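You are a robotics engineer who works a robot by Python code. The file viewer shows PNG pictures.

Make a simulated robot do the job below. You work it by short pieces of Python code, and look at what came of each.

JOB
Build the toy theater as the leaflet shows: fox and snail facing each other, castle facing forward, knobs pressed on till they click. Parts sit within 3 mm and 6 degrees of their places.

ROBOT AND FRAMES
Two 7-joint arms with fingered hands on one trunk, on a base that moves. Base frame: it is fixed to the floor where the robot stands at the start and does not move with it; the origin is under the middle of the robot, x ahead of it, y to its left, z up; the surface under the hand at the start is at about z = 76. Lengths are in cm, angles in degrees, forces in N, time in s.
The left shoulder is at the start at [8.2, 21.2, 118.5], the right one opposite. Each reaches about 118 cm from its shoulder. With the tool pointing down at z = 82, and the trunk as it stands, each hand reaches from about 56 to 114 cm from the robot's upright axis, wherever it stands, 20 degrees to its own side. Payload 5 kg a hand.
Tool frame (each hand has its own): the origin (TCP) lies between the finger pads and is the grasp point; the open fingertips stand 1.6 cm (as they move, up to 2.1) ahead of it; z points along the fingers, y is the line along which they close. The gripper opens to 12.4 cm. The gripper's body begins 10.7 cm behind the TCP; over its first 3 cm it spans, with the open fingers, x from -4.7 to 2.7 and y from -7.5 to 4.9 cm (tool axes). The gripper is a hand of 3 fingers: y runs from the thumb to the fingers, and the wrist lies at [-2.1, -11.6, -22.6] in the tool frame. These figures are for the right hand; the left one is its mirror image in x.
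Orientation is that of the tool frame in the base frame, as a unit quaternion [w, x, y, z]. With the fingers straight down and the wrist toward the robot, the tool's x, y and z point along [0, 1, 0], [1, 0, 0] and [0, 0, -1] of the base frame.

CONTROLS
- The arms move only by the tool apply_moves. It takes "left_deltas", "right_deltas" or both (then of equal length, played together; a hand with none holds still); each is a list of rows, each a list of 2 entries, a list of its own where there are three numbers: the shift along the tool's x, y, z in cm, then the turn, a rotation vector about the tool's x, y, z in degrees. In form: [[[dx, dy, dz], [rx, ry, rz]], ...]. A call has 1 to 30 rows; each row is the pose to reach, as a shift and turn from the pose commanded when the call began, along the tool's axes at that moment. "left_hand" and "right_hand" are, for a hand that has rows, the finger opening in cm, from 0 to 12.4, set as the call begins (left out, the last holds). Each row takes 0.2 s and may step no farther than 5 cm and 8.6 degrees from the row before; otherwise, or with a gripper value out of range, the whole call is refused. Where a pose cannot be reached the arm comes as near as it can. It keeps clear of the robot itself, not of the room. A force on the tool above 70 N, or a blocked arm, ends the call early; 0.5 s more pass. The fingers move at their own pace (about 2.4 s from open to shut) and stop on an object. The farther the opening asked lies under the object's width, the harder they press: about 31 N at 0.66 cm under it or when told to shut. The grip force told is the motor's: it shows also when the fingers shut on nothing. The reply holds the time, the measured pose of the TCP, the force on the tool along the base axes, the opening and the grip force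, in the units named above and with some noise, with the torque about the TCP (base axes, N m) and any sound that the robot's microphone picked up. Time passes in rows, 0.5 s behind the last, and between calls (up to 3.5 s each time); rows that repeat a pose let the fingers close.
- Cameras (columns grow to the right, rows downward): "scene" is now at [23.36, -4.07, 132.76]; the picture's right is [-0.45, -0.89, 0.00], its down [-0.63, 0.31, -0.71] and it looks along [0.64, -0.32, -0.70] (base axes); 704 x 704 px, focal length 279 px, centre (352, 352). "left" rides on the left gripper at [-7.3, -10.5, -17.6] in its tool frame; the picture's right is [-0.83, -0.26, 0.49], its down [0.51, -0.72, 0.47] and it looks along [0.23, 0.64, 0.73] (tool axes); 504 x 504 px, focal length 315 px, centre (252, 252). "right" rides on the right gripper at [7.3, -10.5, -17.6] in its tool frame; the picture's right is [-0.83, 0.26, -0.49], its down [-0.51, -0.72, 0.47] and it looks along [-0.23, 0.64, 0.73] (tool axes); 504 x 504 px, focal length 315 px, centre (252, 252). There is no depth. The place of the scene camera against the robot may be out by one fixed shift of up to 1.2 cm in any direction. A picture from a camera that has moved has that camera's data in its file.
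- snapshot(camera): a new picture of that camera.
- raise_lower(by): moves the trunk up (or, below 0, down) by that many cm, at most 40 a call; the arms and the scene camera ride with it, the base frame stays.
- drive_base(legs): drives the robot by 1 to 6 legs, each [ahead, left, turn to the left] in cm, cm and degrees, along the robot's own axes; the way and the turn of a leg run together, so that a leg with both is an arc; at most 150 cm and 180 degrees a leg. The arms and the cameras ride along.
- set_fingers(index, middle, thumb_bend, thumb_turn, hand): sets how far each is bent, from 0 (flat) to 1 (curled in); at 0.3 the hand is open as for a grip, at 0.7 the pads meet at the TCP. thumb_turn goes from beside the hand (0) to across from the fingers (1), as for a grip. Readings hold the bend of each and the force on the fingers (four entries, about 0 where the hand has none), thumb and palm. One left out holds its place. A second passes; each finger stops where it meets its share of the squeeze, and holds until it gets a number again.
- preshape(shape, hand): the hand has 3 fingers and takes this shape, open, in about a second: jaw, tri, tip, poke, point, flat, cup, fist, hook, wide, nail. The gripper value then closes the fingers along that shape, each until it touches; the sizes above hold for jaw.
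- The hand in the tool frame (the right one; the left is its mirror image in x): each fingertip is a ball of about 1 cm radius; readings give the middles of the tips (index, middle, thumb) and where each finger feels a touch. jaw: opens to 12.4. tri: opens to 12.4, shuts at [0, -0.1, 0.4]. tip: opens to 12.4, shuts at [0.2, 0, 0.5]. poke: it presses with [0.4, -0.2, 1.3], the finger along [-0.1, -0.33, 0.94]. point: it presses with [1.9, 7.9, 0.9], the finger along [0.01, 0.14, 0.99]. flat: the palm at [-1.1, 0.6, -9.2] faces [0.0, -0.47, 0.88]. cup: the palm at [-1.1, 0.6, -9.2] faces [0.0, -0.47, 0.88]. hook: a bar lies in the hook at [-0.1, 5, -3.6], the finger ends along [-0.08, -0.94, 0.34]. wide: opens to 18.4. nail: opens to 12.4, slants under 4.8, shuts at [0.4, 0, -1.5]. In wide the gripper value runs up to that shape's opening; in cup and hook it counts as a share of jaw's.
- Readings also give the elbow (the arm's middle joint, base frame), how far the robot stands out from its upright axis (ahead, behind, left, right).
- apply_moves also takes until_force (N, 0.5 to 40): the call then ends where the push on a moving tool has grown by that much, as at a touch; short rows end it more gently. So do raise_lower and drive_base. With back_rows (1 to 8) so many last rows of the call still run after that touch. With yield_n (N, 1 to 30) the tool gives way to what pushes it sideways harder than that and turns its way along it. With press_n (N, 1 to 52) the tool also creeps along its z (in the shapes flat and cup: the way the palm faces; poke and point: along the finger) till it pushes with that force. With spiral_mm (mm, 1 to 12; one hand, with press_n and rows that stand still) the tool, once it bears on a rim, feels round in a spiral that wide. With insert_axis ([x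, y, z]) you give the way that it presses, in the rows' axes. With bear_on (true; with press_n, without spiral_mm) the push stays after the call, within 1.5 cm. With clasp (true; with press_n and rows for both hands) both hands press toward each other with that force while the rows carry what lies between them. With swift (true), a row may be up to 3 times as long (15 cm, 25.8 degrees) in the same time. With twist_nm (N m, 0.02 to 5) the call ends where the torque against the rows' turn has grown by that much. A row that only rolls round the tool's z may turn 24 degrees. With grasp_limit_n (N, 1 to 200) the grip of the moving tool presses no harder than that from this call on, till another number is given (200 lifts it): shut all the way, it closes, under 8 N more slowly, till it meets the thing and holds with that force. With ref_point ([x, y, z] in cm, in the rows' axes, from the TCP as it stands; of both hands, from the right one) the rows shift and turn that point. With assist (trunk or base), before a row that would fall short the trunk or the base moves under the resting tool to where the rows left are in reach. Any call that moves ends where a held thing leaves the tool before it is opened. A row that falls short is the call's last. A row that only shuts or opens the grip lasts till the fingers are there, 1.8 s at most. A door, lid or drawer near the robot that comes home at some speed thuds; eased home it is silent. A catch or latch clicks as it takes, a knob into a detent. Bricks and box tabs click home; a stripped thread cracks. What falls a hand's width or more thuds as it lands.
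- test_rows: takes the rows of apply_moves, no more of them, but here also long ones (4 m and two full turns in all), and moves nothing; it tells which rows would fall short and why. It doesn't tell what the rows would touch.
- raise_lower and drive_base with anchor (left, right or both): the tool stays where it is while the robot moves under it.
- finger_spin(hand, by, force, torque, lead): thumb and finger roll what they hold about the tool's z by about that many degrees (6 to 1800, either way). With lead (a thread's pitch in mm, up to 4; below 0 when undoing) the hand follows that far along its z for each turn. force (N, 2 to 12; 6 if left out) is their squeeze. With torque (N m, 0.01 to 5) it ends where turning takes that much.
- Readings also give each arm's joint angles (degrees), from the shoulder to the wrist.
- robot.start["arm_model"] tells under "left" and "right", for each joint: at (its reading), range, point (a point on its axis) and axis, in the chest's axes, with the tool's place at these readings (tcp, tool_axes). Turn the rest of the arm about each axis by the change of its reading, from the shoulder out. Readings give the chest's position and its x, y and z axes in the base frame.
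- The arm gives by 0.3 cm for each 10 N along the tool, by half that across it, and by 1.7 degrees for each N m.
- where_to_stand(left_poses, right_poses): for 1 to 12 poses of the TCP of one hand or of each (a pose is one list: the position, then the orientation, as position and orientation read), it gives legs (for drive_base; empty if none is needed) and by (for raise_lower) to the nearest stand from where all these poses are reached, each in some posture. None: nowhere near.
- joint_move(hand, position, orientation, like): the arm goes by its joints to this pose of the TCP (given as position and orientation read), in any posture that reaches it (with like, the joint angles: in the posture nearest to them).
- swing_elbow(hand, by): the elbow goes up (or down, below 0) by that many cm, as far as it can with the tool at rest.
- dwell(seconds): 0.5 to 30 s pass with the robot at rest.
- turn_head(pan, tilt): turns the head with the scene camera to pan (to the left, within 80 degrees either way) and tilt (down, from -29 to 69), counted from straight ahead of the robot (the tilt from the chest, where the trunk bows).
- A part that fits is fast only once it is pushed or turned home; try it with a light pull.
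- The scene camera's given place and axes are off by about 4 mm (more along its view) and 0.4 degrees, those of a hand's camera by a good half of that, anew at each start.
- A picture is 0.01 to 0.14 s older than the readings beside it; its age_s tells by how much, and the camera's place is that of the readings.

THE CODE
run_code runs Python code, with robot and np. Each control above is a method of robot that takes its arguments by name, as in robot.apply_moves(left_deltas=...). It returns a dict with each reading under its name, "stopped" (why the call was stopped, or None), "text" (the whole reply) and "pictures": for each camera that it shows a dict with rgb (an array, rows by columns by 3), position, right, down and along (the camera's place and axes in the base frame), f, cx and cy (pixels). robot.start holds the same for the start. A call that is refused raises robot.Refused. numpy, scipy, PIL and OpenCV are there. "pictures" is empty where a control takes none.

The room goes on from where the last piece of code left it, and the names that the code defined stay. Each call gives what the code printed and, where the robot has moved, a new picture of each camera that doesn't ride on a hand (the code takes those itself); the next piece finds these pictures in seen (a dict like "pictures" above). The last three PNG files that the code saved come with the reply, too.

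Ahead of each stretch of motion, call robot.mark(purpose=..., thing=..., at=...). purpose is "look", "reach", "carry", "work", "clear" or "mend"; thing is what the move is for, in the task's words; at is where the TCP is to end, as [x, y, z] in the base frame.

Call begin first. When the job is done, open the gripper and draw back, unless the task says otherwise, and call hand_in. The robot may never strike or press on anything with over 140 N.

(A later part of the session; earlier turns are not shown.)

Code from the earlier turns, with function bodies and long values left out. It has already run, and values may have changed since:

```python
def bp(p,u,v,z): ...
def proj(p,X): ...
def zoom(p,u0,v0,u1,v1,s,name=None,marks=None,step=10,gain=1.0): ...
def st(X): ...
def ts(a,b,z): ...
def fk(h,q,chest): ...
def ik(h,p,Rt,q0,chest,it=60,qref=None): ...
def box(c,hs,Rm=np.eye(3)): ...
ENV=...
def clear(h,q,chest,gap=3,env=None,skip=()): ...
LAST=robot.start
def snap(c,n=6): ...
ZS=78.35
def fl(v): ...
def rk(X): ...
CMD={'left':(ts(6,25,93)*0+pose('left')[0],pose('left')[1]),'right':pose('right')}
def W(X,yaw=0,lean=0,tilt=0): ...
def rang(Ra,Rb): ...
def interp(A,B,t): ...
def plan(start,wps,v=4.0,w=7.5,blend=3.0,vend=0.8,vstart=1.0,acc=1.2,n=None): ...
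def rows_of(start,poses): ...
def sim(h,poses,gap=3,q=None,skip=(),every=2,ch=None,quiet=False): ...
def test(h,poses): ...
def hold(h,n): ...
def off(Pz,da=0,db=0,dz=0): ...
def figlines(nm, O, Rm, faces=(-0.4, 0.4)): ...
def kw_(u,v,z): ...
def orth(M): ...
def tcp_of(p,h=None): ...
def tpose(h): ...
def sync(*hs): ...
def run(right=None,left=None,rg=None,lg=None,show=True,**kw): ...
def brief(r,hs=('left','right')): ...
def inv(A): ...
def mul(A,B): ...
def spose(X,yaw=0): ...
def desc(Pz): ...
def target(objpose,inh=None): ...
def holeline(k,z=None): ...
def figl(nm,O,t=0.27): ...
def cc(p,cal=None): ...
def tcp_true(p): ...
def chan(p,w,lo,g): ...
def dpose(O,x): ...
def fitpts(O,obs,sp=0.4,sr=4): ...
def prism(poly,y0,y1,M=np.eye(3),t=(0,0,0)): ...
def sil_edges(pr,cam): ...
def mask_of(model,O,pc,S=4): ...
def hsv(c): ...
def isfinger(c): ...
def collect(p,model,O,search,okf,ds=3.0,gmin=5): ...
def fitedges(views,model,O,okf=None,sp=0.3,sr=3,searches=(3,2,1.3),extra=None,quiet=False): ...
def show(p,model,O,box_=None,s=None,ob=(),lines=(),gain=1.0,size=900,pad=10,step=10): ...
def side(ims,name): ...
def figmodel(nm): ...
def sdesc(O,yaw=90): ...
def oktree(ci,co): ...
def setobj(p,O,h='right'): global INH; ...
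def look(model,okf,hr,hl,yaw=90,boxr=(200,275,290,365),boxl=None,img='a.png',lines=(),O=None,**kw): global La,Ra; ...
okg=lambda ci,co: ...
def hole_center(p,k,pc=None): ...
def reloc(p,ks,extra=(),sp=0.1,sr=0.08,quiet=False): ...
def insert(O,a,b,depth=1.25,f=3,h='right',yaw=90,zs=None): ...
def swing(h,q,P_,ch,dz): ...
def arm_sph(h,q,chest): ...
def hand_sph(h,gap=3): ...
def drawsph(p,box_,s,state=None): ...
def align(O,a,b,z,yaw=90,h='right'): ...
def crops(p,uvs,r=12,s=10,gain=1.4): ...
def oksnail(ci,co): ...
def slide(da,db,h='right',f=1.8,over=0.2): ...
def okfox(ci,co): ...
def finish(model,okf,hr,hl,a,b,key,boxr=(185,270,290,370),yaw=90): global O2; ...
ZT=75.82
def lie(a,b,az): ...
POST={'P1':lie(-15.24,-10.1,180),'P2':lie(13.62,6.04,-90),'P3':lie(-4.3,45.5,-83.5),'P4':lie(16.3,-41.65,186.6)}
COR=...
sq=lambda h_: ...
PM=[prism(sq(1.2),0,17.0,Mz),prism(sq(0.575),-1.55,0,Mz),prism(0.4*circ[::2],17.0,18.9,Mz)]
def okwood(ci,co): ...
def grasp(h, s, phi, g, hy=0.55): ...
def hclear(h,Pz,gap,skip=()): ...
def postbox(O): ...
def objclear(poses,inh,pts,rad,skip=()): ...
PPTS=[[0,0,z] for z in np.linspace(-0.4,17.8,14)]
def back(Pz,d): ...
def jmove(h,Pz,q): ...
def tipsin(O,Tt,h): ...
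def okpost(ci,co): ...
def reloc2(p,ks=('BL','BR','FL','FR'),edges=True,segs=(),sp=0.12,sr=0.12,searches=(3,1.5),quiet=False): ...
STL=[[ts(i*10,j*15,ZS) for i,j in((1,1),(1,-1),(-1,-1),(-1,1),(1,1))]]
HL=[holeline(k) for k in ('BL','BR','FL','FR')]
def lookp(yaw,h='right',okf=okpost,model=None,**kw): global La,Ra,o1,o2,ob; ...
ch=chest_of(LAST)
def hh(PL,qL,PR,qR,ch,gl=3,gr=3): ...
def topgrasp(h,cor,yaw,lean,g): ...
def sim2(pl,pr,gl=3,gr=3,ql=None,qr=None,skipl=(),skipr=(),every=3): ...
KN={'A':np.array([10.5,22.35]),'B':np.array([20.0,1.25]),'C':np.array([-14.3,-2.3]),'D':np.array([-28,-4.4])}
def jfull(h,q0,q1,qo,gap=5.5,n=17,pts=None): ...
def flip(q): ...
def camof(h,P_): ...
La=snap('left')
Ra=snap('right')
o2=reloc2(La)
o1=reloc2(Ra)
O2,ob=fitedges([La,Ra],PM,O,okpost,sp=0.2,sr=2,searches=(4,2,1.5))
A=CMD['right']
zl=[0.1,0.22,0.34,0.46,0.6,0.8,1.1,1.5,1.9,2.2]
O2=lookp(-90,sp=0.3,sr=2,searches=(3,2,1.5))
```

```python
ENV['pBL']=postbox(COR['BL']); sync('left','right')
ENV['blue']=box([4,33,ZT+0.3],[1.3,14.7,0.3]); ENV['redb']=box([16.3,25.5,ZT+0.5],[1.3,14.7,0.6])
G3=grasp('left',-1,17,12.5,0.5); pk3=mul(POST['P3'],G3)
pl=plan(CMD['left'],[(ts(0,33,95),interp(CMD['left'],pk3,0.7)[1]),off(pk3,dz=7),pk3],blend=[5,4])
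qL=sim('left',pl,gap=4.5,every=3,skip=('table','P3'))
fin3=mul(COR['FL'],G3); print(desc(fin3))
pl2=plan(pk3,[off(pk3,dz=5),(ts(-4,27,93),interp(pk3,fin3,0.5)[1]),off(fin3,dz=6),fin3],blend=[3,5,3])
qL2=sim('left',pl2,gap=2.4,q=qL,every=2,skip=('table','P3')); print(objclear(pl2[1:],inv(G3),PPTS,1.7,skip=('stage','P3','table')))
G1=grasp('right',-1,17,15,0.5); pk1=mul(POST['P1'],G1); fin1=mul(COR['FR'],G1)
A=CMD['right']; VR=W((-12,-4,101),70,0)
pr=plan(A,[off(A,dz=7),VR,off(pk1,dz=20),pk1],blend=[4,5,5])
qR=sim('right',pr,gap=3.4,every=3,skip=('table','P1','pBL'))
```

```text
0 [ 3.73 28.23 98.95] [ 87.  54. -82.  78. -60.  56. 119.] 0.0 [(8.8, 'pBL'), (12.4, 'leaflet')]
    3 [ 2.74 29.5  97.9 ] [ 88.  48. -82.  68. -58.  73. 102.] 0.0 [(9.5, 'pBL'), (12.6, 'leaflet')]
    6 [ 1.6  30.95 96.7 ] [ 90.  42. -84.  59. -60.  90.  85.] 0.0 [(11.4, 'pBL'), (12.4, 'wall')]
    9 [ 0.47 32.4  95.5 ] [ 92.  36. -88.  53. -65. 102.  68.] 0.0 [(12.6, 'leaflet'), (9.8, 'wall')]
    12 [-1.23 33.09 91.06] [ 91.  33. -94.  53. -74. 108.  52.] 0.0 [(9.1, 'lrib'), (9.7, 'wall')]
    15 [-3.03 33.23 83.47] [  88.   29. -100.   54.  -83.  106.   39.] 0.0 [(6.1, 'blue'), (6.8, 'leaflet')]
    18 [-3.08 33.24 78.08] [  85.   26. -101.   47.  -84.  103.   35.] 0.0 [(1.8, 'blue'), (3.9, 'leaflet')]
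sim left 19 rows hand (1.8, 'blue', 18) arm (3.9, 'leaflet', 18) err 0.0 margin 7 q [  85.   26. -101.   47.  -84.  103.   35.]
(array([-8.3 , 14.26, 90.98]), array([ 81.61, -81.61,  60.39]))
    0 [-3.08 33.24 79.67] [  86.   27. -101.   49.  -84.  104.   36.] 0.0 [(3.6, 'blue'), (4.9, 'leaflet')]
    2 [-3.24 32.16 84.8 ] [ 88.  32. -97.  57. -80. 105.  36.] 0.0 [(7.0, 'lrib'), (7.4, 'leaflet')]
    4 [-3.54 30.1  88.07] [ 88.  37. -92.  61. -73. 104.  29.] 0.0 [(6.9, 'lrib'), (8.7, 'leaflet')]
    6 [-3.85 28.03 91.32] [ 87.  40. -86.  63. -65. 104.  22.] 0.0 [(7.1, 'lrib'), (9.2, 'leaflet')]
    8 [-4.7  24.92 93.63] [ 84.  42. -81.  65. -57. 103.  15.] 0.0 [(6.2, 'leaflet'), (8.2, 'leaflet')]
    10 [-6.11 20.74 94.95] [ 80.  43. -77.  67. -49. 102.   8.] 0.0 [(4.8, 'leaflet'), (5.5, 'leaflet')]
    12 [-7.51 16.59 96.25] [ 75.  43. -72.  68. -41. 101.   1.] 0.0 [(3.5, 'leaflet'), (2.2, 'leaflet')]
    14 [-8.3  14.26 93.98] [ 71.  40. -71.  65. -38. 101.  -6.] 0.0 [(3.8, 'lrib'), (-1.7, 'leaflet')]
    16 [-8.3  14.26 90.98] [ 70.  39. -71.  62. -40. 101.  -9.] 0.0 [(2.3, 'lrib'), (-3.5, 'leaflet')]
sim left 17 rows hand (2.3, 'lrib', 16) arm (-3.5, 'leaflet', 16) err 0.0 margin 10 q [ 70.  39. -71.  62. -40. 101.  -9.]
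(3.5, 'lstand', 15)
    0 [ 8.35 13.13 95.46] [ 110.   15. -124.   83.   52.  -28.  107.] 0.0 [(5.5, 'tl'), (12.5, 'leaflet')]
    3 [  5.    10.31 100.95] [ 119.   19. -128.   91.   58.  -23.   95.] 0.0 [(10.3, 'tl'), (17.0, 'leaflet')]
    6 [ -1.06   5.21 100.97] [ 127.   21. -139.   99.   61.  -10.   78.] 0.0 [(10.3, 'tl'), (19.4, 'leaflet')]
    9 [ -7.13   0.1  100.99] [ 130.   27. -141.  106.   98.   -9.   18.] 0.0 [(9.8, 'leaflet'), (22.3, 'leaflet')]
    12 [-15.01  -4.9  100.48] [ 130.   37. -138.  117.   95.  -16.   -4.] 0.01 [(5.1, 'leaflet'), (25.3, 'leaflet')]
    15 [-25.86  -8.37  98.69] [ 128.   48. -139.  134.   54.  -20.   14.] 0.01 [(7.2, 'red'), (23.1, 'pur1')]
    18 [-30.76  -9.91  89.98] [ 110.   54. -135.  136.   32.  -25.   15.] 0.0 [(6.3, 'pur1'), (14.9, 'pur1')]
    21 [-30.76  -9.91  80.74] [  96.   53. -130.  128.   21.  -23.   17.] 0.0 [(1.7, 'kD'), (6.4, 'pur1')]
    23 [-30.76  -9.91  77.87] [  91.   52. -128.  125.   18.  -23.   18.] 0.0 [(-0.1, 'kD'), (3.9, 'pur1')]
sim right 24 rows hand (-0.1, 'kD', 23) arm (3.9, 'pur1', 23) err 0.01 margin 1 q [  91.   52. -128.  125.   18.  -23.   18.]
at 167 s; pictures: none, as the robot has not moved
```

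```python
for g in (12.5,15):
    G3=grasp('left',-1,20,g,0.65); pk3=mul(POST['P3'],G3); fin3=mul(COR['FL'],G3)
    print('g',g,'pick clear',hclear('left',pk3,4,skip=('table','P3')),'fin',hclear('left',fin3,5,skip=()))
    q,e=ik('left',*fin3,np.array([70,39,-71,62,-40,101,-9.]),ch)
    for dz in (0,4,4,4,3,3):
        q=swing('left',q,fin3,ch,dz); print('  ',np.round(q),st(fk('left',q,ch)[2][3]).round(1),clear('left',q,ch,2.4))
G1=grasp('right',-1,20,15,0.65); pk1=mul(POST['P1'],G1); fin1=mul(COR['FR'],G1)
pr2=plan(pk1,[off(pk1,dz=5),(ts(-22,-8,94),interp(pk1,fin1,0.4)[1]),off(fin1,dz=6),fin1],blend=[3,5,3])
print(desc(fin1), rang(pk1[1],fin1[1]))
qR2=sim('right',pr2,gap=2.4,q=qR,every=2,skip=('table','P1')); print(objclear(pr2[1:],inv(G1),PPTS,1.7,skip=('stage','P1','table')))
```

```text
g 12.5 pick clear (2.1, 'blue') fin (1.4, 'lrib')
   [ 70.  39. -72.  63. -41. 101.  -7.] [-37.   48.1 113.7] [(2.4, 'lrib'), (-2.8, 'leaflet')]
   [ 78.  40. -87.  63. -32.  97. -12.] [-35.3  48.7 117.7] [(2.4, 'lrib'), (-0.6, 'leaflet')]
   [  86.   40. -103.   63.  -22.   94.  -18.] [-33.4  48.4 121.7] [(2.4, 'lrib'), (1.6, 'leaflet')]
   [  93.   37. -118.   63.  -12.   92.  -25.] [-31.3  47.1 125.5] [(2.4, 'lrib'), (3.8, 'leaflet')]
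   [  99.   34. -131.   63.   -3.   91.  -30.] [-29.6  45.4 128.5] [(2.4, 'lrib'), (5.2, 'leaflet')]
   [ 104.   30. -143.   63.    6.   91.  -37.] [-27.8  42.8 131.3] [(2.4, 'lrib'), (6.5, 'leaflet')]
g 15 pick clear (1.8, 'blue') fin (2.9, 'lrib')
   [ 71.  40. -71.  66. -40. 100.  -5.] [-37.1  49.  114.6] [(3.6, 'lrib'), (-1.2, 'leaflet')]
   [ 79.  42. -86.  66. -32.  97. -10.] [-35.6  49.6 118.6] [(3.6, 'lrib'), (0.9, 'leaflet')]
   [  87.   41. -101.   66.  -23.   94.  -16.] [-33.8  49.4 122.6] [(3.6, 'lrib'), (3.1, 'leaflet')]
   [  95.   39. -117.   66.  -13.   92.  -22.] [-31.9  48.3 126.6] [(3.6, 'lrib'), (5.2, 'leaflet')]
   [ 100.   37. -127.   66.   -6.   91.  -27.] [-30.4  46.8 129.4] [(3.6, 'lrib'), (6.4, 'leaflet')]
   [ 105.   33. -140.   66.    3.   91.  -33.] [-28.7  44.4 132.4] [(3.6, 'lrib'), (7.8, 'leaflet')]
(array([ -9.18, -13.3 ,  94.18]), array([147.45,  -0.  , 103.24])) 179.97486988469345
    0 [-30.78  -9.91  79.58] [  91.   54. -126.  128.   15.  -25.   18.] 0.0 [(1.2, 'kD'), (5.7, 'pur1')]
    2 [-29.8   -9.7   84.23] [  90.   59. -121.  131.   14.  -25.   23.] 0.0 [(4.0, 'pur1'), (8.5, 'pur1')]
    4 [-27.98  -9.3   86.51] [  76.   64. -106.  132.    2.  -23.   37.] 0.0 [(4.1, 'pur1'), (8.2, 'pur1')]
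    6 [-26.17  -8.91  88.78] [ 59.  66. -89. 132. -13. -23.  56.] 0.0 [(4.3, 'pur1'), (7.8, 'pur1')]
    8 [-24.35  -8.51  91.06] [ 44.  65. -74. 133. -27. -27.  74.] 0.0 [(4.8, 'pur1'), (7.5, 'pur1')]
    10 [-22.54  -8.17  93.27] [ 34.  62. -65. 133. -38. -33.  89.] 0.0 [(5.3, 'pur1'), (7.6, 'pur1')]
    12 [-20.75  -8.52  94.6 ] [ 27.  57. -58. 132. -46. -41. 101.] 0.0 [(5.2, 'pur1'), (7.3, 'pur1')]
    14 [-18.98  -9.25  95.45] [ 22.  52. -54. 131. -51. -48. 110.] 0.0 [(4.9, 'red'), (7.1, 'pur1')]
    16 [-17.22  -9.98  96.31] [ 19.  46. -50. 130. -54. -56. 117.] 0.0 [(4.5, 'sky'), (7.5, 'pur1')]
    18 [-15.45 -10.71  97.16] [ 17.  38. -47. 128. -56. -64. 122.] 0.0 [(4.7, 'sky'), (8.7, 'pur1')]
    20 [-13.68 -11.44  98.01] [ 17.  30. -44. 127. -57. -71. 127.] 0.0 [(5.3, 'sky'), (8.8, 'pur1')]
    22 [-11.91 -12.17  98.86] [ 17.  22. -41. 124. -58. -78. 131.] 0.0 [(6.1, 'sky'), (7.5, 'pur1')]
    24 [-10.16 -12.89  99.71] [ 19.  14. -37. 122. -58. -85. 135.] 0.0 [(6.4, 'sky'), (7.3, 'pur1')]
    26 [ -9.18 -13.3   97.19] [ 19.  10. -35. 117. -59. -87. 141.] 0.0 [(3.7, 'sky'), (7.3, 'pur1')]
    28 [ -9.18 -13.3   94.18] [ 18.  11. -36. 115. -60. -85. 144.] 0.0 [(0.8, 'sky'), (6.7, 'leaflet')]
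sim right 29 rows hand (0.8, 'sky', 28) arm (5.7, 'pur1', 0) err 0.0 margin 11 q [ 18.  11. -36. 115. -60. -85. 144.]
(0.3, 'sky', 8)
at 167 s; pictures: none, as the robot has not moved
```

```python
G3=grasp('left',-1,20,14.7,0.65); pk3=mul(POST['P3'],G3); fin3=mul(COR['FL'],G3)
VR=W((-15,-6,100),78,-8); c=camof('right',VR)
for nm,X in dict(FL=(-8.2,13.2,ZS),FLtop=(-8.2,13.2,ZS+17),D=(-28,-4.4,77),C=(-14.3,-2.3,77),FR=(-8.2,-13.2,ZS),P1=(-30,-10,78),sky=(-16.8,-16,93),P3=(-3,33,77)).items(): print(nm,proj(c,ts(*X)).round(),end=' ')
A=CMD['right']; up=off(A,dz=7.5,db=-1)
pr=hold('right',3)+plan(A,[up,VR],blend=[3],vstart=0.5)
hv3=off(pk3,dz=3.3)
pl=plan(CMD['left'],[(ts(0,32,95),interp(CMD['left'],pk3,0.7)[1]),off(pk3,dz=8),hv3],blend=[5,3],vend=0.4)
print(); qL,qR=sim2(pl,pr,4.2,5,skipl=('table','P3'),every=2)
test('left',pl); test('right',pr)
```

```text
FL [217. 251.] FLtop [291. 195.] D [ 18. 321.] C [150. 338.] FR [180. 446.] P1 [-41. 372.] sky [148. 488.] P3 [250. 185.] 
0 L [ 4. 28. 99.] [ 87.  54. -82.  78. -60.  56. 119.] (8.9, 'pBL') R [ 8. 13. 94.] [ 108.   15. -124.   82.   51.  -28.  108.] (1.0, 'pBL') hh 10.0
2 L [ 3. 29. 98.] [ 88.  50. -81.  72. -58.  67. 108.] (9.2, 'pBL') R [ 8. 13. 94.] [ 108.   15. -124.   82.   51.  -28.  108.] (1.0, 'pBL') hh 10.2
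4 L [ 2. 30. 98.] [ 89.  46. -83.  65. -58.  79.  97.] (9.7, 'pBL') R [ 8. 13. 97.] [ 112.   16. -124.   84.   54.  -29.  106.] (1.1, 'pBL') hh 9.8
6 L [ 2. 30. 97.] [ 91.  41. -85.  59. -60.  90.  86.] (10.9, 'pBL') R [  6.  10. 101.] [ 118.   19. -127.   90.   57.  -26.   99.] (2.7, 'pBL') hh 13.0
8 L [ 1. 31. 96.] [ 92.  37. -88.  54. -63.  99.  75.] (10.1, 'wall') R [  2.   7. 101.] [ 122.   22. -131.   97.   54.  -20.   89.] (4.0, 'pBL') hh 14.7
10 L [ 0. 32. 95.] [ 93.  34. -91.  52. -68. 105.  65.] (9.0, 'wall') R [ -2.   4. 101.] [ 126.   24. -137.  102.   51.  -14.   81.] (7.8, 'pBL') hh 16.9
12 L [-1. 32. 92.] [ 92.  31. -95.  53. -74. 108.  55.] (9.2, 'wall') R [ -6.   1. 101.] [ 131.   25. -143.  108.   47.   -8.   73.] (9.9, 'leaflet') hh 19.1
14 L [-2. 31. 88.] [ 91.  29. -99.  54. -80. 109.  47.] (7.6, 'lrib') R [-10.  -2. 100.] [ 134.   27. -146.  113.   60.   -5.   45.] (7.1, 'leaflet') hh 22.0
16 L [-3. 31. 84.] [  88.   26. -101.   53.  -83.  107.   42.] (5.1, 'pBL') R [-13.  -5. 100.] [ 135.   31. -146.  117.   84.   -7.    9.] (5.2, 'leaflet') hh 22.9
18 L [-3. 31. 82.] [  87.   25. -102.   50.  -84.  106.   40.] (3.5, 'pBL') R [-15.  -6. 100.] [ 135.   33. -146.  119.   90.   -8.   -3.] (5.4, 'leaflet') hh 24.1
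rows 19 min hh 9.8 L (3.5, 'pBL') R (1.0, 'pBL') err 0.01
test: every row is in reach
test: every row is in reach
at 167 s; pictures: scene
```

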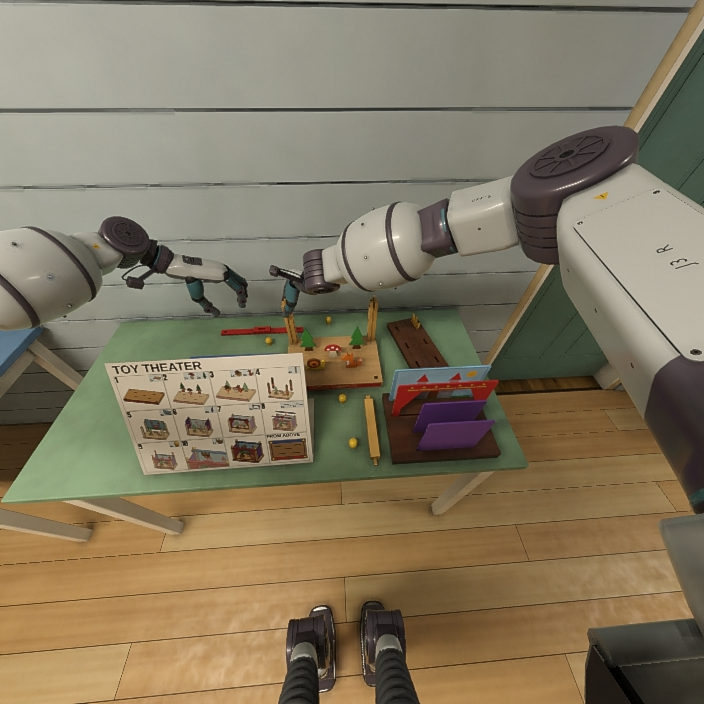

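```python
for g,phi in ((14.7,20),(14.7,15),(13.5,20),(13.5,15),(13,12)):
    G3=grasp('left',-1,phi,g,0.65); pk3=mul(POST['P3'],G3); fin3=mul(COR['FL'],G3)
    q,e=ik('left',*pk3,qL,ch); q2,e=ik('left',*fin3,np.array([95,39,-117,66,-13,92,-22.]),ch)
    print(g,phi,'pick',np.round(q),clear('left',q,ch,4,skip=('table','P3')),'fin',np.round(q2),clear('left',q2,ch,4.5,skip=()))
for VR in (W((-15,-6,100),78,-8,12),W((-18,-6,99),75,-10,8),W((-20,-7,98),80,-12,0)):
    c=camof('right',VR)
    for nm,X in dict(FL=(-8.2,13.2,ZS),FLtop=(-8.2,13.2,ZS+17),D=(-28,-4.4,77),C=(-14.3,-2.3,77),FR=(-8.2,-13.2,ZS),P1=(-30,-10,78),sky=(-16.8,-16,93),P3=(-3,33,77)).items(): print(nm,proj(c,ts(*X)).round(),end=' ')
    pr=hold('right',3)+plan(A,[up,W((-4,1,101),40,5,14),VR],blend=[3,6],vstart=0.5); print()
    sim('right',pr,gap=5,every=2,skip=('pBL',))
```

```text
14.7 20 pick [  85.   22. -102.   44.  -84.  104.   37.] [(1.9, 'blue'), (1.9, 'pBL')] fin [  95.   39. -117.   65.  -13.   92.  -23.] [(2.8, 'lrib'), (5.0, 'leaflet')]
14.7 15 pick [  84.   25. -101.   46.  -83.  103.   35.] [(1.9, 'blue'), (3.9, 'pBL')] fin [  92.   39. -115.   63.  -11.   94.  -26.] [(2.6, 'lrib'), (3.6, 'leaflet')]
13.5 20 pick [  85.   23. -102.   45.  -85.  104.   37.] [(2.0, 'blue'), (3.0, 'pBL')] fin [  94.   38. -117.   64.  -13.   92.  -23.] [(2.0, 'lrib'), (4.3, 'leaflet')]
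13.5 15 pick [  85.   25. -101.   47.  -83.  103.   34.] [(2.0, 'blue'), (4.1, 'leaflet')] fin [  91.   38. -115.   62.  -11.   95.  -27.] [(1.9, 'lrib'), (2.7, 'leaflet')]
13 12 pick [  84.   27. -100.   47.  -82.  102.   32.] [(2.1, 'blue'), (4.1, 'leaflet')] fin [  89.   37. -114.   59.  -10.   97.  -29.] [(1.6, 'lrib'), (1.4, 'leaflet')]
FL [238. 218.] FLtop [315. 169.] D [ 47. 286.] C [169. 304.] FR [193. 403.] P1 [ -1. 332.] sky [152. 457.] P3 [278. 144.] 
    0 [ 8.35 13.13 93.94] [ 108.   15. -124.   82.   51.  -28.  108.] 0.0 [(4.1, 'tl'), (11.6, 'leaflet')]
    2 [ 8.35 13.13 93.94] [ 108.   15. -124.   82.   51.  -28.  108.] 0.0 [(4.1, 'tl'), (11.6, 'leaflet')]
    4 [ 8.35 12.71 97.09] [ 112.   16. -124.   84.   54.  -29.  106.] 0.0 [(6.8, 'tl'), (13.7, 'leaflet')]
    6 [  6.4   10.37 101.37] [ 120.   17. -129.   88.   68.  -25.   93.] 0.01 [(10.9, 'tl'), (18.2, 'leaflet')]
    8 [  2.72   7.06 101.24] [ 124.   17. -134.   91.   87.  -22.   66.] 0.01 [(10.0, 'tl'), (20.1, 'leaflet')]
    10 [ -0.95   3.75 101.11] [ 125.   20. -132.   94.   98.  -28.   41.] 0.0 [(9.7, 'tl'), (21.6, 'leaflet')]
    12 [ -4.82   0.58 100.9 ] [ 126.   23. -131.   98.  100.  -32.   26.] 0.0 [(10.8, 'leaflet'), (22.0, 'leaflet')]
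    14 [ -8.79  -2.05 100.56] [ 127.   27. -133.  106.   95.  -31.   16.] 0.0 [(9.3, 'leaflet'), (21.9, 'leaflet')]
    16 [-12.28  -4.27 100.25] [ 129.   30. -134.  112.   91.  -29.    8.] 0.0 [(5.7, 'leaflet'), (22.6, 'leaflet')]
    18 [-14.43  -5.64 100.05] [ 130.   32. -135.  116.   88.  -28.    3.] 0.0 [(4.8, 'leaflet'), (23.4, 'leaflet')]
    19 [-15.  -6. 100.] [ 130.   33. -136.  117.   87.  -28.    2.] 0.0 [(4.9, 'leaflet'), (23.6, 'leaflet')]
sim right 20 rows hand (4.1, 'tl', 0) arm (11.6, 'leaflet', 0) err 0.01 margin 11 q [ 130.   33. -136.  117.   87.  -28.    2.]
FL [241. 227.] FLtop [324. 179.] D [ 59. 305.] C [180. 316.] FR [212. 414.] P1 [ 14. 355.] sky [200. 471.] P3 [272. 153.] 
    0 [ 8.35 13.13 93.94] [ 108.   15. -124.   82.   51.  -28.  108.] 0.0 [(4.1, 'tl'), (11.6, 'leaflet')]
    2 [ 8.35 13.13 93.94] [ 108.   15. -124.   82.   51.  -28.  108.] 0.0 [(4.1, 'tl'), (11.6, 'leaflet')]
    4 [ 8.35 12.72 97.01] [ 112.   16. -124.   84.   54.  -29.  106.] 0.0 [(6.7, 'tl'), (13.7, 'leaflet')]
    6 [  6.5   10.47 101.38] [ 119.   17. -129.   88.   67.  -25.   93.] 0.01 [(10.9, 'tl'), (18.1, 'leaflet')]
    8 [  2.88   7.2  101.25] [ 124.   17. -134.   91.   86.  -22.   67.] 0.01 [(10.1, 'tl'), (20.0, 'leaflet')]
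    10 [ -0.74   3.94 101.12] [ 125.   20. -133.   93.   98.  -28.   42.] 0.0 [(9.7, 'tl'), (21.5, 'leaflet')]
    12 [ -4.92   0.74 100.82] [ 126.   23. -132.   99.   99.  -31.   28.] 0.0 [(10.5, 'leaflet'), (21.7, 'leaflet')]
    14 [ -9.97  -1.99 100.15] [ 129.   27. -135.  109.   89.  -27.   25.] 0.0 [(8.2, 'leaflet'), (21.4, 'leaflet')]
    16 [-14.49  -4.24  99.5 ] [ 131.   30. -138.  117.   76.  -24.   25.] 0.0 [(4.3, 'leaflet'), (22.5, 'leaflet')]
    18 [-17.27  -5.63  99.1 ] [ 132.   33. -139.  122.   68.  -24.   24.] 0.0 [(4.5, 'leaflet'), (23.9, 'leaflet')]
    19 [-18.  -6.  99.] [ 132.   34. -140.  123.   66.  -24.   23.] 0.0 [(4.8, 'leaflet'), (24.2, 'leaflet')]
sim right 20 rows hand (4.1, 'leaflet', 17) arm (11.6, 'leaflet', 0) err 0.01 margin 7 q [ 132.   34. -140.  123.   66.  -24.   23.]
FL [245. 254.] FLtop [331. 207.] D [ 68. 311.] C [184. 335.] FR [212. 441.] P1 [ 18. 358.] sky [223. 477.] P3 [273. 191.] 
    0 [ 8.35 13.13 93.94] [ 108.   15. -124.   82.   51.  -28.  108.] 0.0 [(4.1, 'tl'), (11.6, 'leaflet')]
    2 [ 8.35 13.13 93.94] [ 108.   15. -124.   82.   51.  -28.  108.] 0.0 [(4.1, 'tl'), (11.6, 'leaflet')]
    4 [ 8.35 12.72 97.01] [ 112.   16. -124.   84.   54.  -29.  106.] 0.0 [(6.7, 'tl'), (13.7, 'leaflet')]
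    6 [  6.51  10.47 101.38] [ 119.   17. -129.   88.   67.  -25.   93.] 0.01 [(10.9, 'tl'), (18.1, 'leaflet')]
    8 [  2.89   7.21 101.25] [ 124.   17. -134.   91.   86.  -22.   67.] 0.01 [(10.1, 'tl'), (20.0, 'leaflet')]
    10 [ -0.73   3.94 101.12] [ 125.   20. -133.   93.   98.  -28.   42.] 0.0 [(9.7, 'tl'), (21.5, 'leaflet')]
    12 [ -4.95   0.71 100.75] [ 126.   23. -132.   99.   98.  -31.   28.] 0.0 [(10.5, 'leaflet'), (21.7, 'leaflet')]
    14 [-9.86 -1.93 99.9 ] [ 129.   28. -136.  109.   87.  -24.   26.] 0.0 [(8.3, 'leaflet'), (21.4, 'leaflet')]
    16 [-14.68  -4.34  99.  ] [ 129.   34. -138.  118.   70.  -20.   27.] 0.0 [(4.4, 'leaflet'), (23.1, 'leaflet')]
    18 [-18.18  -6.09  98.34] [ 129.   39. -139.  124.   59.  -19.   24.] 0.0 [(5.2, 'leaflet'), (23.3, 'red')]
    20 [-20.  -7.  98.] [ 128.   42. -140.  127.   55.  -18.   21.] 0.0 [(6.2, 'leaflet'), (22.5, 'pur2')]
sim right 21 rows hand (4.1, 'tl', 0) arm (11.6, 'leaflet', 0) err 0.01 margin 7 q [ 128.   42. -140.  127.   55.  -18.   21.]
at 167 s; pictures: none, as the robot has not moved
```

```python
G3=grasp('left',-1,16,14.7,0.65); pk3=mul(POST['P3'],G3); fin3=mul(COR['FL'],G3); hv3=off(pk3,dz=3.3)
VR=W((-19,-7,99),77,-10,9)
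pr=hold('right',3)+plan(A,[up,W((-4,1,101),40,5,14),VR],blend=[3,6],vstart=0.5)
pl=plan(CMD['left'],[(ts(0,32,95),interp(CMD['left'],pk3,0.7)[1]),off(pk3,dz=8),hv3],blend=[5,3],vend=0.4)
qL,qR=sim2(pl,pr,4.2,5,skipl=('table','P3'),every=0)
robot.mark(purpose='reach',thing='post',at=fl(pk3[0]))
r=run(right=pr,left=pl,rg=4.8,lg=4.0)
La=snap('left');Ra=snap('right');o2=reloc2(La,ks=('FL','FR'));o1=reloc2(Ra,ks=('FL','FR'))
side([show(La,PM,POST['P3'],(0,0,504,504),2,o2,lines=HL+STL,step=50)],'a.png')
side([show(Ra,PM,POST['P1'],(0,0,504,504),2,o1,lines=HL+STL,step=50)],'b.png')
```

```text
rows 20 min hh 9.9 L (4.3, 'blue') R (1.0, 'pBL') err 0.01
right at [-18.98  -7.15  99.04] err [ 0.02 -0.15  0.04] rot [-0.05 -0.21  0.02]
left at [-2.65 30.89 81.62] err [ 0.16 -0.18  0.09] rot [-0.08 -0.12  0.02]
t 171.9 stopped: None
  right F [-0.11 -0.34 -0.2 ] T [-0.05 -0.    0.02] gap 4.42 grip 0.1 [0.0, 0.0, 0.0, 0.0, 0.0, 0.1] tips [[0.75, 3.37, 0.42], [-1.61, 3.24, 0.47], [-0.01, -3.55, 0.41]] touch None
     q [120.7, 43.0, -125.5, 124.4, 69.7, -36.4, 10.0] [(6.0, 'leaflet'), (24.9, 'leaflet')]
  left F [ 0.22 -0.04  0.5 ] T [ 0.01  0.   -0.03] gap 4.1 grip 0.1 [0.0, 0.0, 0.0, 0.0, 0.1, 0.0] tips [[-0.79, 3.02, 0.54], [1.44, 2.93, 0.51], [-0.01, -3.0, 0.22]] touch None
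     q [86.4, 26.1, -99.2, 49.9, -83.2, 105.5, 37.7] [(1.9, 'P3'), (5.2, 'pBL')]
reloc2 left n 8 holes 0 [ 0.    0.02 -0.02] [0.02 0.   0.  ] rms 0.04
reloc2 right n 45 holes 16 [-0.02  0.05 -0.05] [ 0.02 -0.01  0.07] rms 0.14
at 172 s; pictures: scene, a.png, b.png
```

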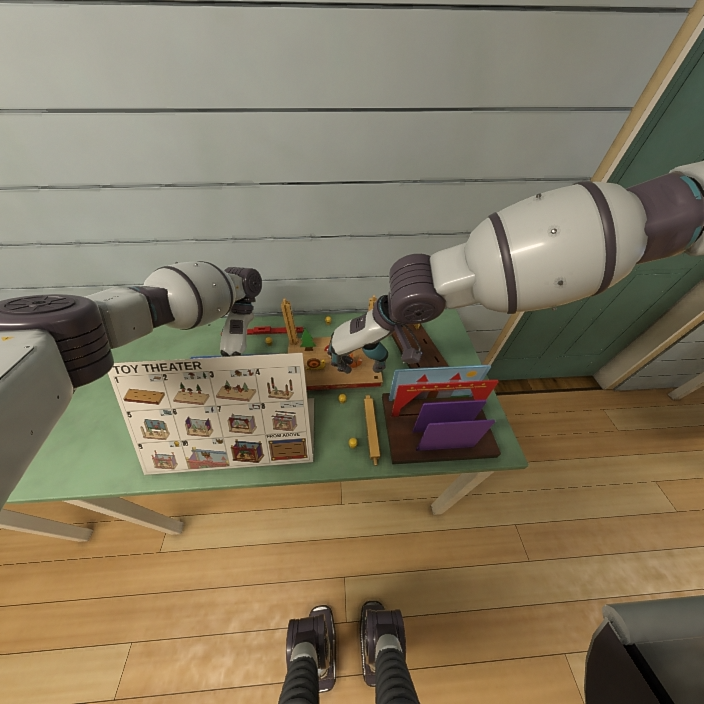

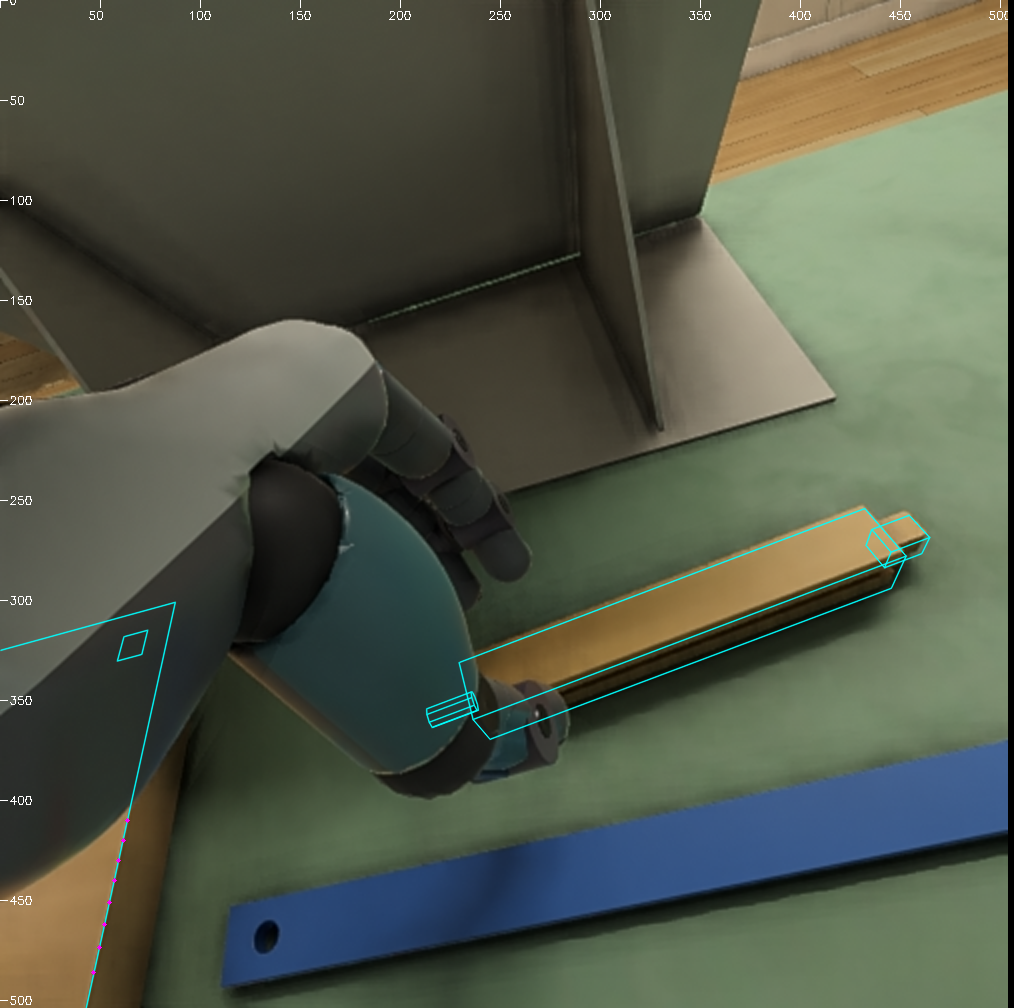

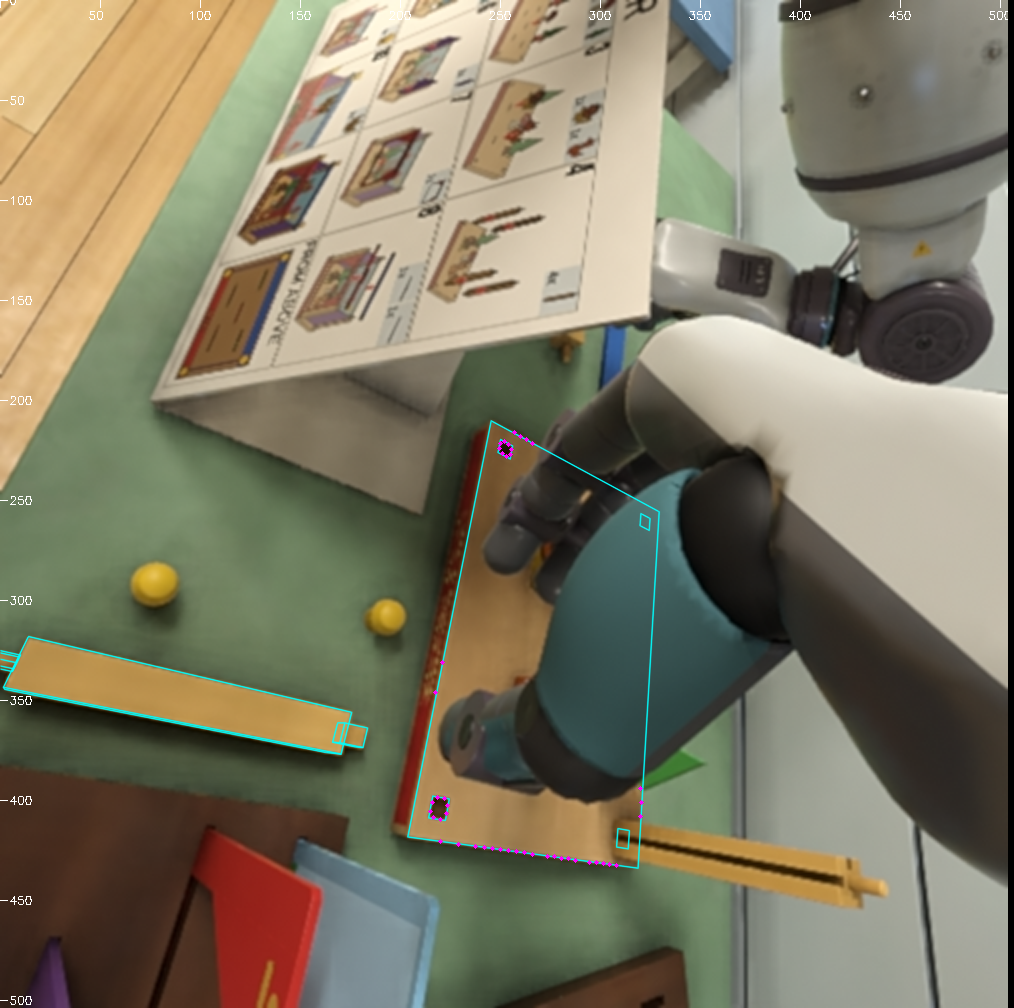

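```python
Rv,Lv=Ra,La
flat=lambda Q: np.r_[(Q[0][2]-ZT-1.17)/0.03,Q[1][2,2]/0.002,Q[1][2,0]/0.002]
O3,ob=fitedges([La],PM,POST['P3'],okwood,sp=0.3,sr=1.5,searches=(4,2,1.3),extra=flat); print(desc(O3),desc(POST['P3']))
O1,ob1=fitedges([Ra],PM,POST['P1'],okwood,sp=0.3,sr=1.5,extra=flat); print(desc(O1),desc(POST['P1']))
side([show(La,PM,O3,(200,230,480,380),4,ob,gain=1.3)],'a.png')
side(crops(Ra,[(77,292),(193,308)],r=18,s=10,gain=1.1)+[zoom(Ra,85,400,235,504,5)],'b.png')
for nm,(u,v) in dict(D=(77.2,291.5),C=(193,308)).items(): print(nm,st(bp(cc(Ra),u,v,77.75)))
```

```text
fit n [143] rms px 0.16 moved [-0.24 -0.08 -0.08  0.08  0.   -0.11] sd [0.01 0.03 0.02 0.11 0.07 0.11]
(array([-4.79, 45.5 , 76.94]), array([89.94,  5.8 ,  5.61])) (array([-4.54, 45.45, 77.02]), array([89.87,  5.7 ,  5.7 ]))
fit n [61] rms px 0.1 moved [-0.01 -0.04 -0.02 -0.    0.16 -0.  ] sd [0.01 0.03 0.02 0.11 0.06 0.11]
(array([-15.26, -10.01,  76.98]), array([ 69.34, -69.19, -69.19])) (array([-15.28, -10.02,  77.02]), array([ 69.27, -69.31, -69.31]))
D [-28.08  -4.63  77.75]
C [-14.4   -2.43  77.75]
at 172 s; pictures: a.png, b.png
```

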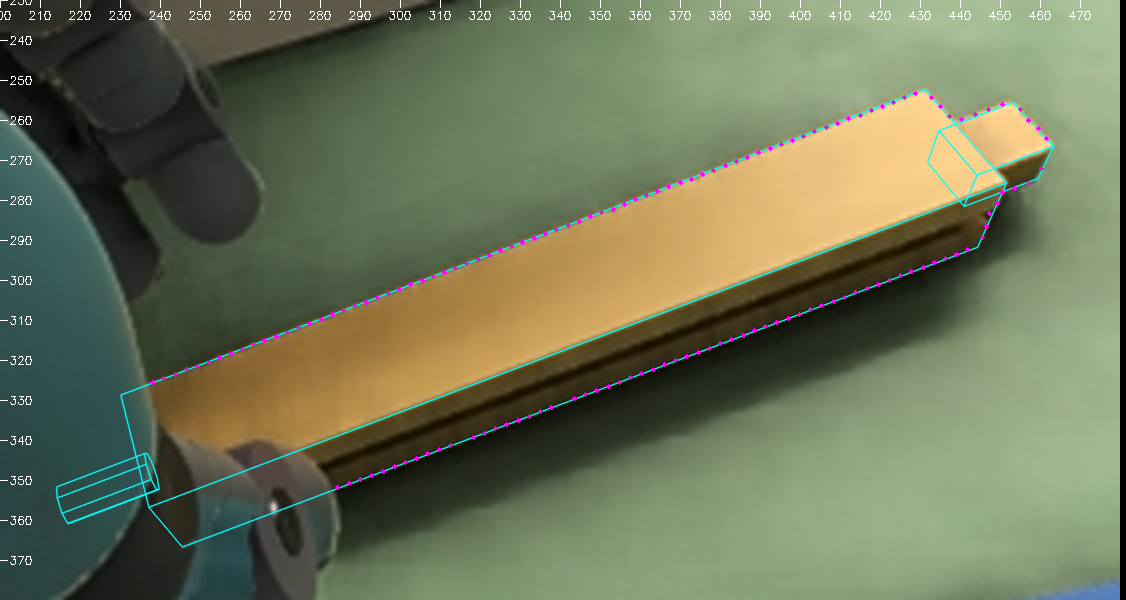

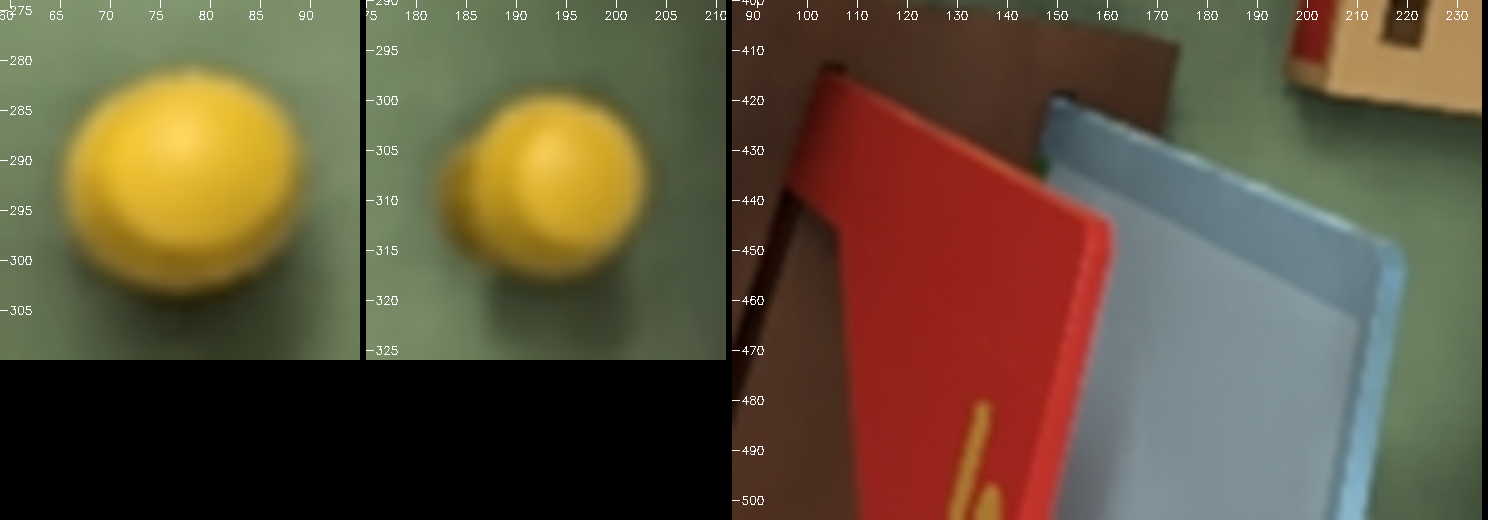

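```python
KN['C']=np.array([-14.35,-2.4]);KN['D']=np.array([-28.08,-4.6]); POST['P1']=O1; POST['P3']=O3
for k,v in KN.items(): ENV['k'+k]=box([v[0],v[1],ZT+1.5],[0.95,0.95,1.5])
pk3=off(mul(O3,G3),dz=0.08); CMD['left']=tcp_true(La)
r=run(left=plan(CMD['left'],[off(pk3,dz=2),pk3],v=0.9,blend=0.5,vend=0.2,vstart=0.6),until_force=4)
La=snap('left');reloc2(La,ks=())
O3,ob=fitedges([La],PM,O3,okwood,sp=0.3,sr=1.5,extra=flat); print(desc(O3)); tp=tipsin(O3,tcp_true(La),'left'); print(tp)
if not r['stopped'] and tp[:,1].max()<1.1:
    r=run(left=hold('left',4),lg=0,grasp_limit_n=16)
    La=snap('left');reloc2(La,ks=())
    O3,ob=fitedges([La],PM,O3,okwood,sp=0.3,sr=2,searches=(4,2,1.3)); print(desc(O3)); print(tipsin(O3,tcp_true(La),'left'))
side([show(La,PM,O3,(200,210,500,380),4,ob,gain=1.3)],'a.png')
```

```text
left at [-3.18 31.27 78.2 ] err [-0.13  0.15 -0.01] rot [-0.09 -0.17  0.03]
t 173.8 stopped: None
  left F [ 0.25 -0.86 -0.9 ] T [ 0.    0.   -0.03] gap 4.1 grip 0.1 [0.0, 0.0, 0.0, 0.1, 0.0, 0.0] tips [[-0.79, 3.02, 0.54], [1.44, 2.93, 0.51], [-0.01, -3.0, 0.22]] touch None
     q [84.1, 24.9, -99.6, 47.1, -84.1, 103.4, 36.1] [(0.4, 'table'), (3.8, 'leaflet')]
reloc2 left n 1 holes 0 [-0.    0.01 -0.01] [ 0.01 -0.   -0.  ] rms 0.0
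fit n [146] rms px 0.16 moved [ 0.05 -0.01 -0.01  0.    0.    0.02] sd [0.01 0.02 0.02 0.11 0.07 0.11]
(array([-4.74, 45.52, 76.93]), array([89.94,  5.79,  5.63]))
[[-3.28  0.97 13.42]
 [-3.19  0.39 15.57]
 [ 2.74  1.08 14.25]]
left at [-3.17 31.28 78.24] err [0.02 0.01 0.04] rot [-0.02 -0.06  0.01]
t 175.6 stopped: None
  left F [-0.03  0.04 -0.19] T [ 0.03 -0.02  0.  ] gap 2.15 grip 16.6 [8.6, 4.5, 0.0, 0.0, 13.0, 0.1] tips [[-0.86, 1.73, 0.46], [1.59, 1.74, 0.42], [-0.06, -2.08, 0.28]] touch [[-0.84, 1.16, 0.53], [1.56, 1.08, 0.47], [0.02, -1.31, 0.27]]
     q [84.1, 24.9, -99.6, 47.1, -84.1, 103.4, 36.1] [(-0.5, 'P3'), (3.8, 'leaflet')]
reloc2 left n 1 holes 0 [-0.    0.01 -0.01] [ 0.01 -0.   -0.  ] rms 0.0
fit n [140] rms px 0.15 moved [-0.13 -0.05 -0.04 -0.42 -0.24  0.93] sd [0.06 0.11 0.08 0.38 0.2  0.96]
(array([-4.87, 45.54, 76.88]), array([89.59,  4.85,  6.18]))
[[-1.77  1.09 13.42]
 [-1.78  0.44 15.78]
 [ 2.04  0.99 14.22]]
at 176 s; pictures: scene, a.png
```

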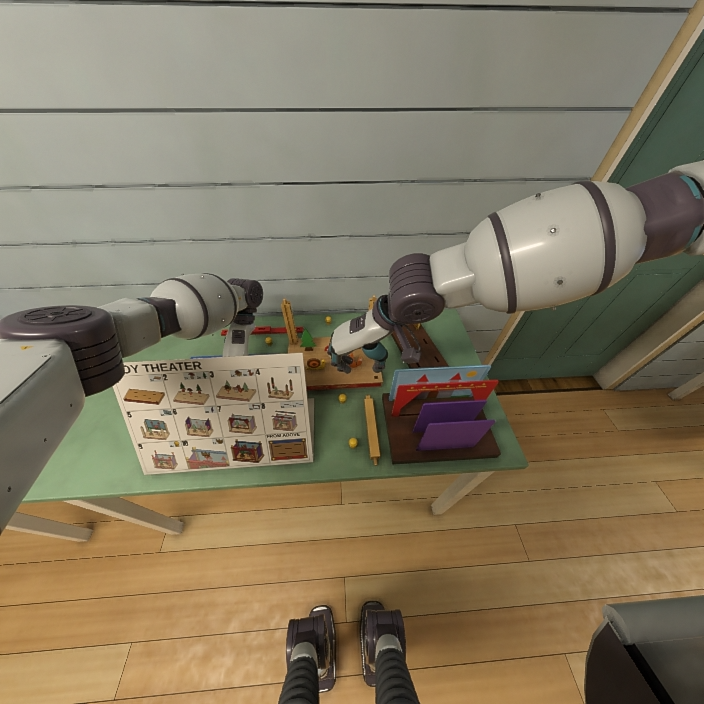

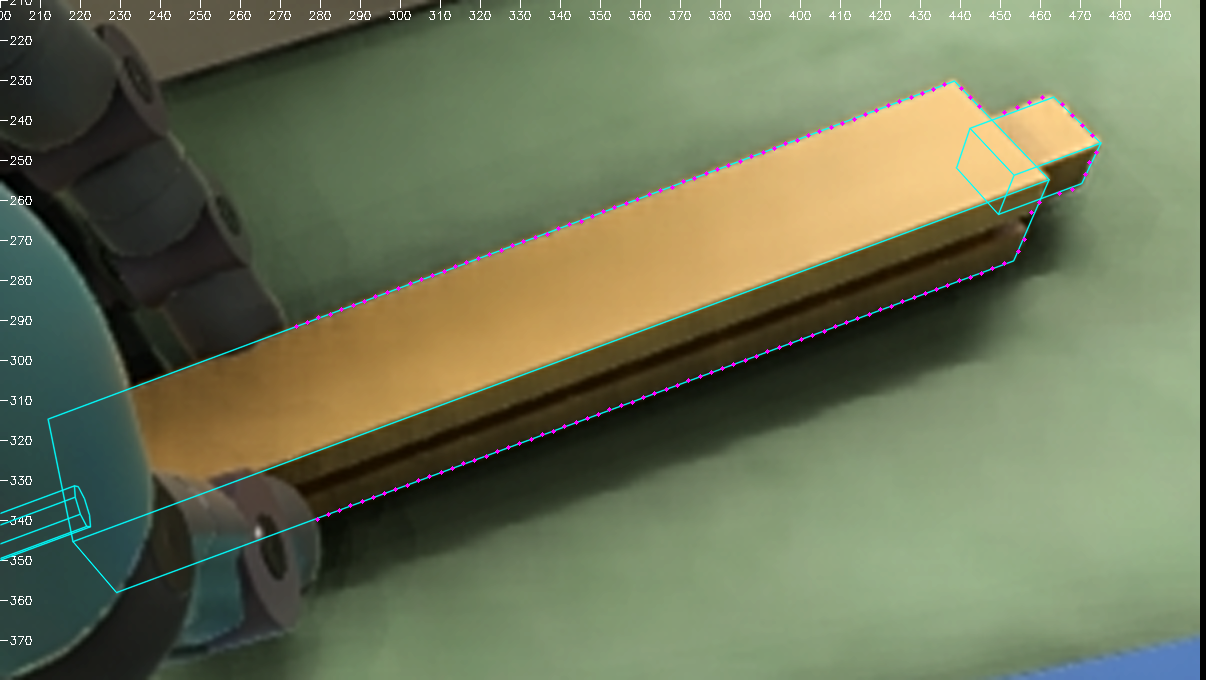

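```python
INH=mul(inv(tcp_true(La)),O3); sync('left','right'); ENV.pop('P3',None)
A=CMD['left']; fin3=target(COR['FL']); hv=off(fin3,dz=2.6)
pl=plan(A,[(ts(-3,31.5,83),interp(A,fin3,0.08)[1]),(ts(-3.5,28,93),interp(A,fin3,0.55)[1]),off(fin3,dz=6,db=1),hv],blend=[2,5,3],vend=0.3)
for dz in (0,8,11):
    q=swing('left',np.array(LAST['left_joint angles']),A,ch,dz); print(dz,np.round(q),clear('left',q,ch,2.4,skip=('table',)))
    sim('left',pl,gap=2.4,q=q,every=3,skip=('table',),quiet=dz!=8)
print(objclear(pl[1:],INH,PPTS,1.7,skip=('stage','table')), [round(st(mul(P_,INH)[0]+mul(P_,INH)[1]@[0,0,-1.5])[2],1) for P_ in pl])
```

```text
0 [  84.   25. -100.   47.  -84.  103.   36.] [(2.8, 'blue'), (3.7, 'pBL')]
sim left 17 rows hand (2.8, 'leaflet', 13) arm (-0.8, 'leaflet', 16) err 0.0 margin 9 q [ 71.  40. -70.  66. -38. 102.  -5.]
8 [  97.   18. -140.   47.  -50.   89.   30.] [(2.9, 'blue'), (3.6, 'pBL')]
    0 [-3.12 31.35 79.72] [  99.   20. -139.   50.  -50.   89.   29.] 0.0 [(3.6, 'blue'), (5.0, 'pBL')]
    3 [-3.15 30.43 86.06] [ 105.   29. -133.   58.  -45.   89.   19.] 0.0 [(7.1, 'lrib'), (13.1, 'leaflet')]
    6 [-3.41 28.65 91.09] [ 105.   36. -125.   60.  -37.   92.    6.] 0.0 [(7.4, 'lrib'), (14.0, 'leaflet')]
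    9 [-5.05 23.91 94.98] [ 102.   41. -118.   63.  -27.   94.   -5.] 0.0 [(5.8, 'leaflet'), (12.2, 'leaflet')]
    12 [-7.39 17.7  97.97] [  96.   43. -111.   67.  -18.   95.  -15.] 0.0 [(3.3, 'leaflet'), (8.6, 'leaflet')]
    15 [-8.23 14.64 96.23] [  92.   41. -109.   66.  -15.   95.  -20.] 0.0 [(3.3, 'leaflet'), (5.2, 'leaflet')]
    16 [-8.23 14.47 95.64] [  92.   41. -109.   66.  -15.   95.  -21.] 0.0 [(3.6, 'leaflet'), (4.8, 'leaflet')]
sim left 17 rows hand (2.8, 'leaflet', 13) arm (4.8, 'leaflet', 16) err 0.0 margin 8 q [  92.   41. -109.   66.  -15.   95.  -21.]
11 [  99.   16. -146.   47.  -44.   87.   28.] [(2.9, 'blue'), (3.5, 'pBL')]
sim left 17 rows hand (2.8, 'leaflet', 13) arm (5.0, 'pBL', 0) err 0.0 margin 2 q [  95.   40. -115.   66.  -11.   94.  -23.]
(4.4, 'snail', 15) [np.float64(77.7), np.float64(79.2), np.float64(79.5), np.float64(79.3), np.float64(79.3), np.float64(79.4), np.float64(79.6), np.float64(79.9), np.float64(80.1), np.float64(80.3), np.float64(80.7), np.float64(81.3), np.float64(82.1), np.float64(82.6), np.float64(81.6), np.float64(80.4), np.float64(79.8)]
at 176 s; pictures: none, as the robot has not moved
```

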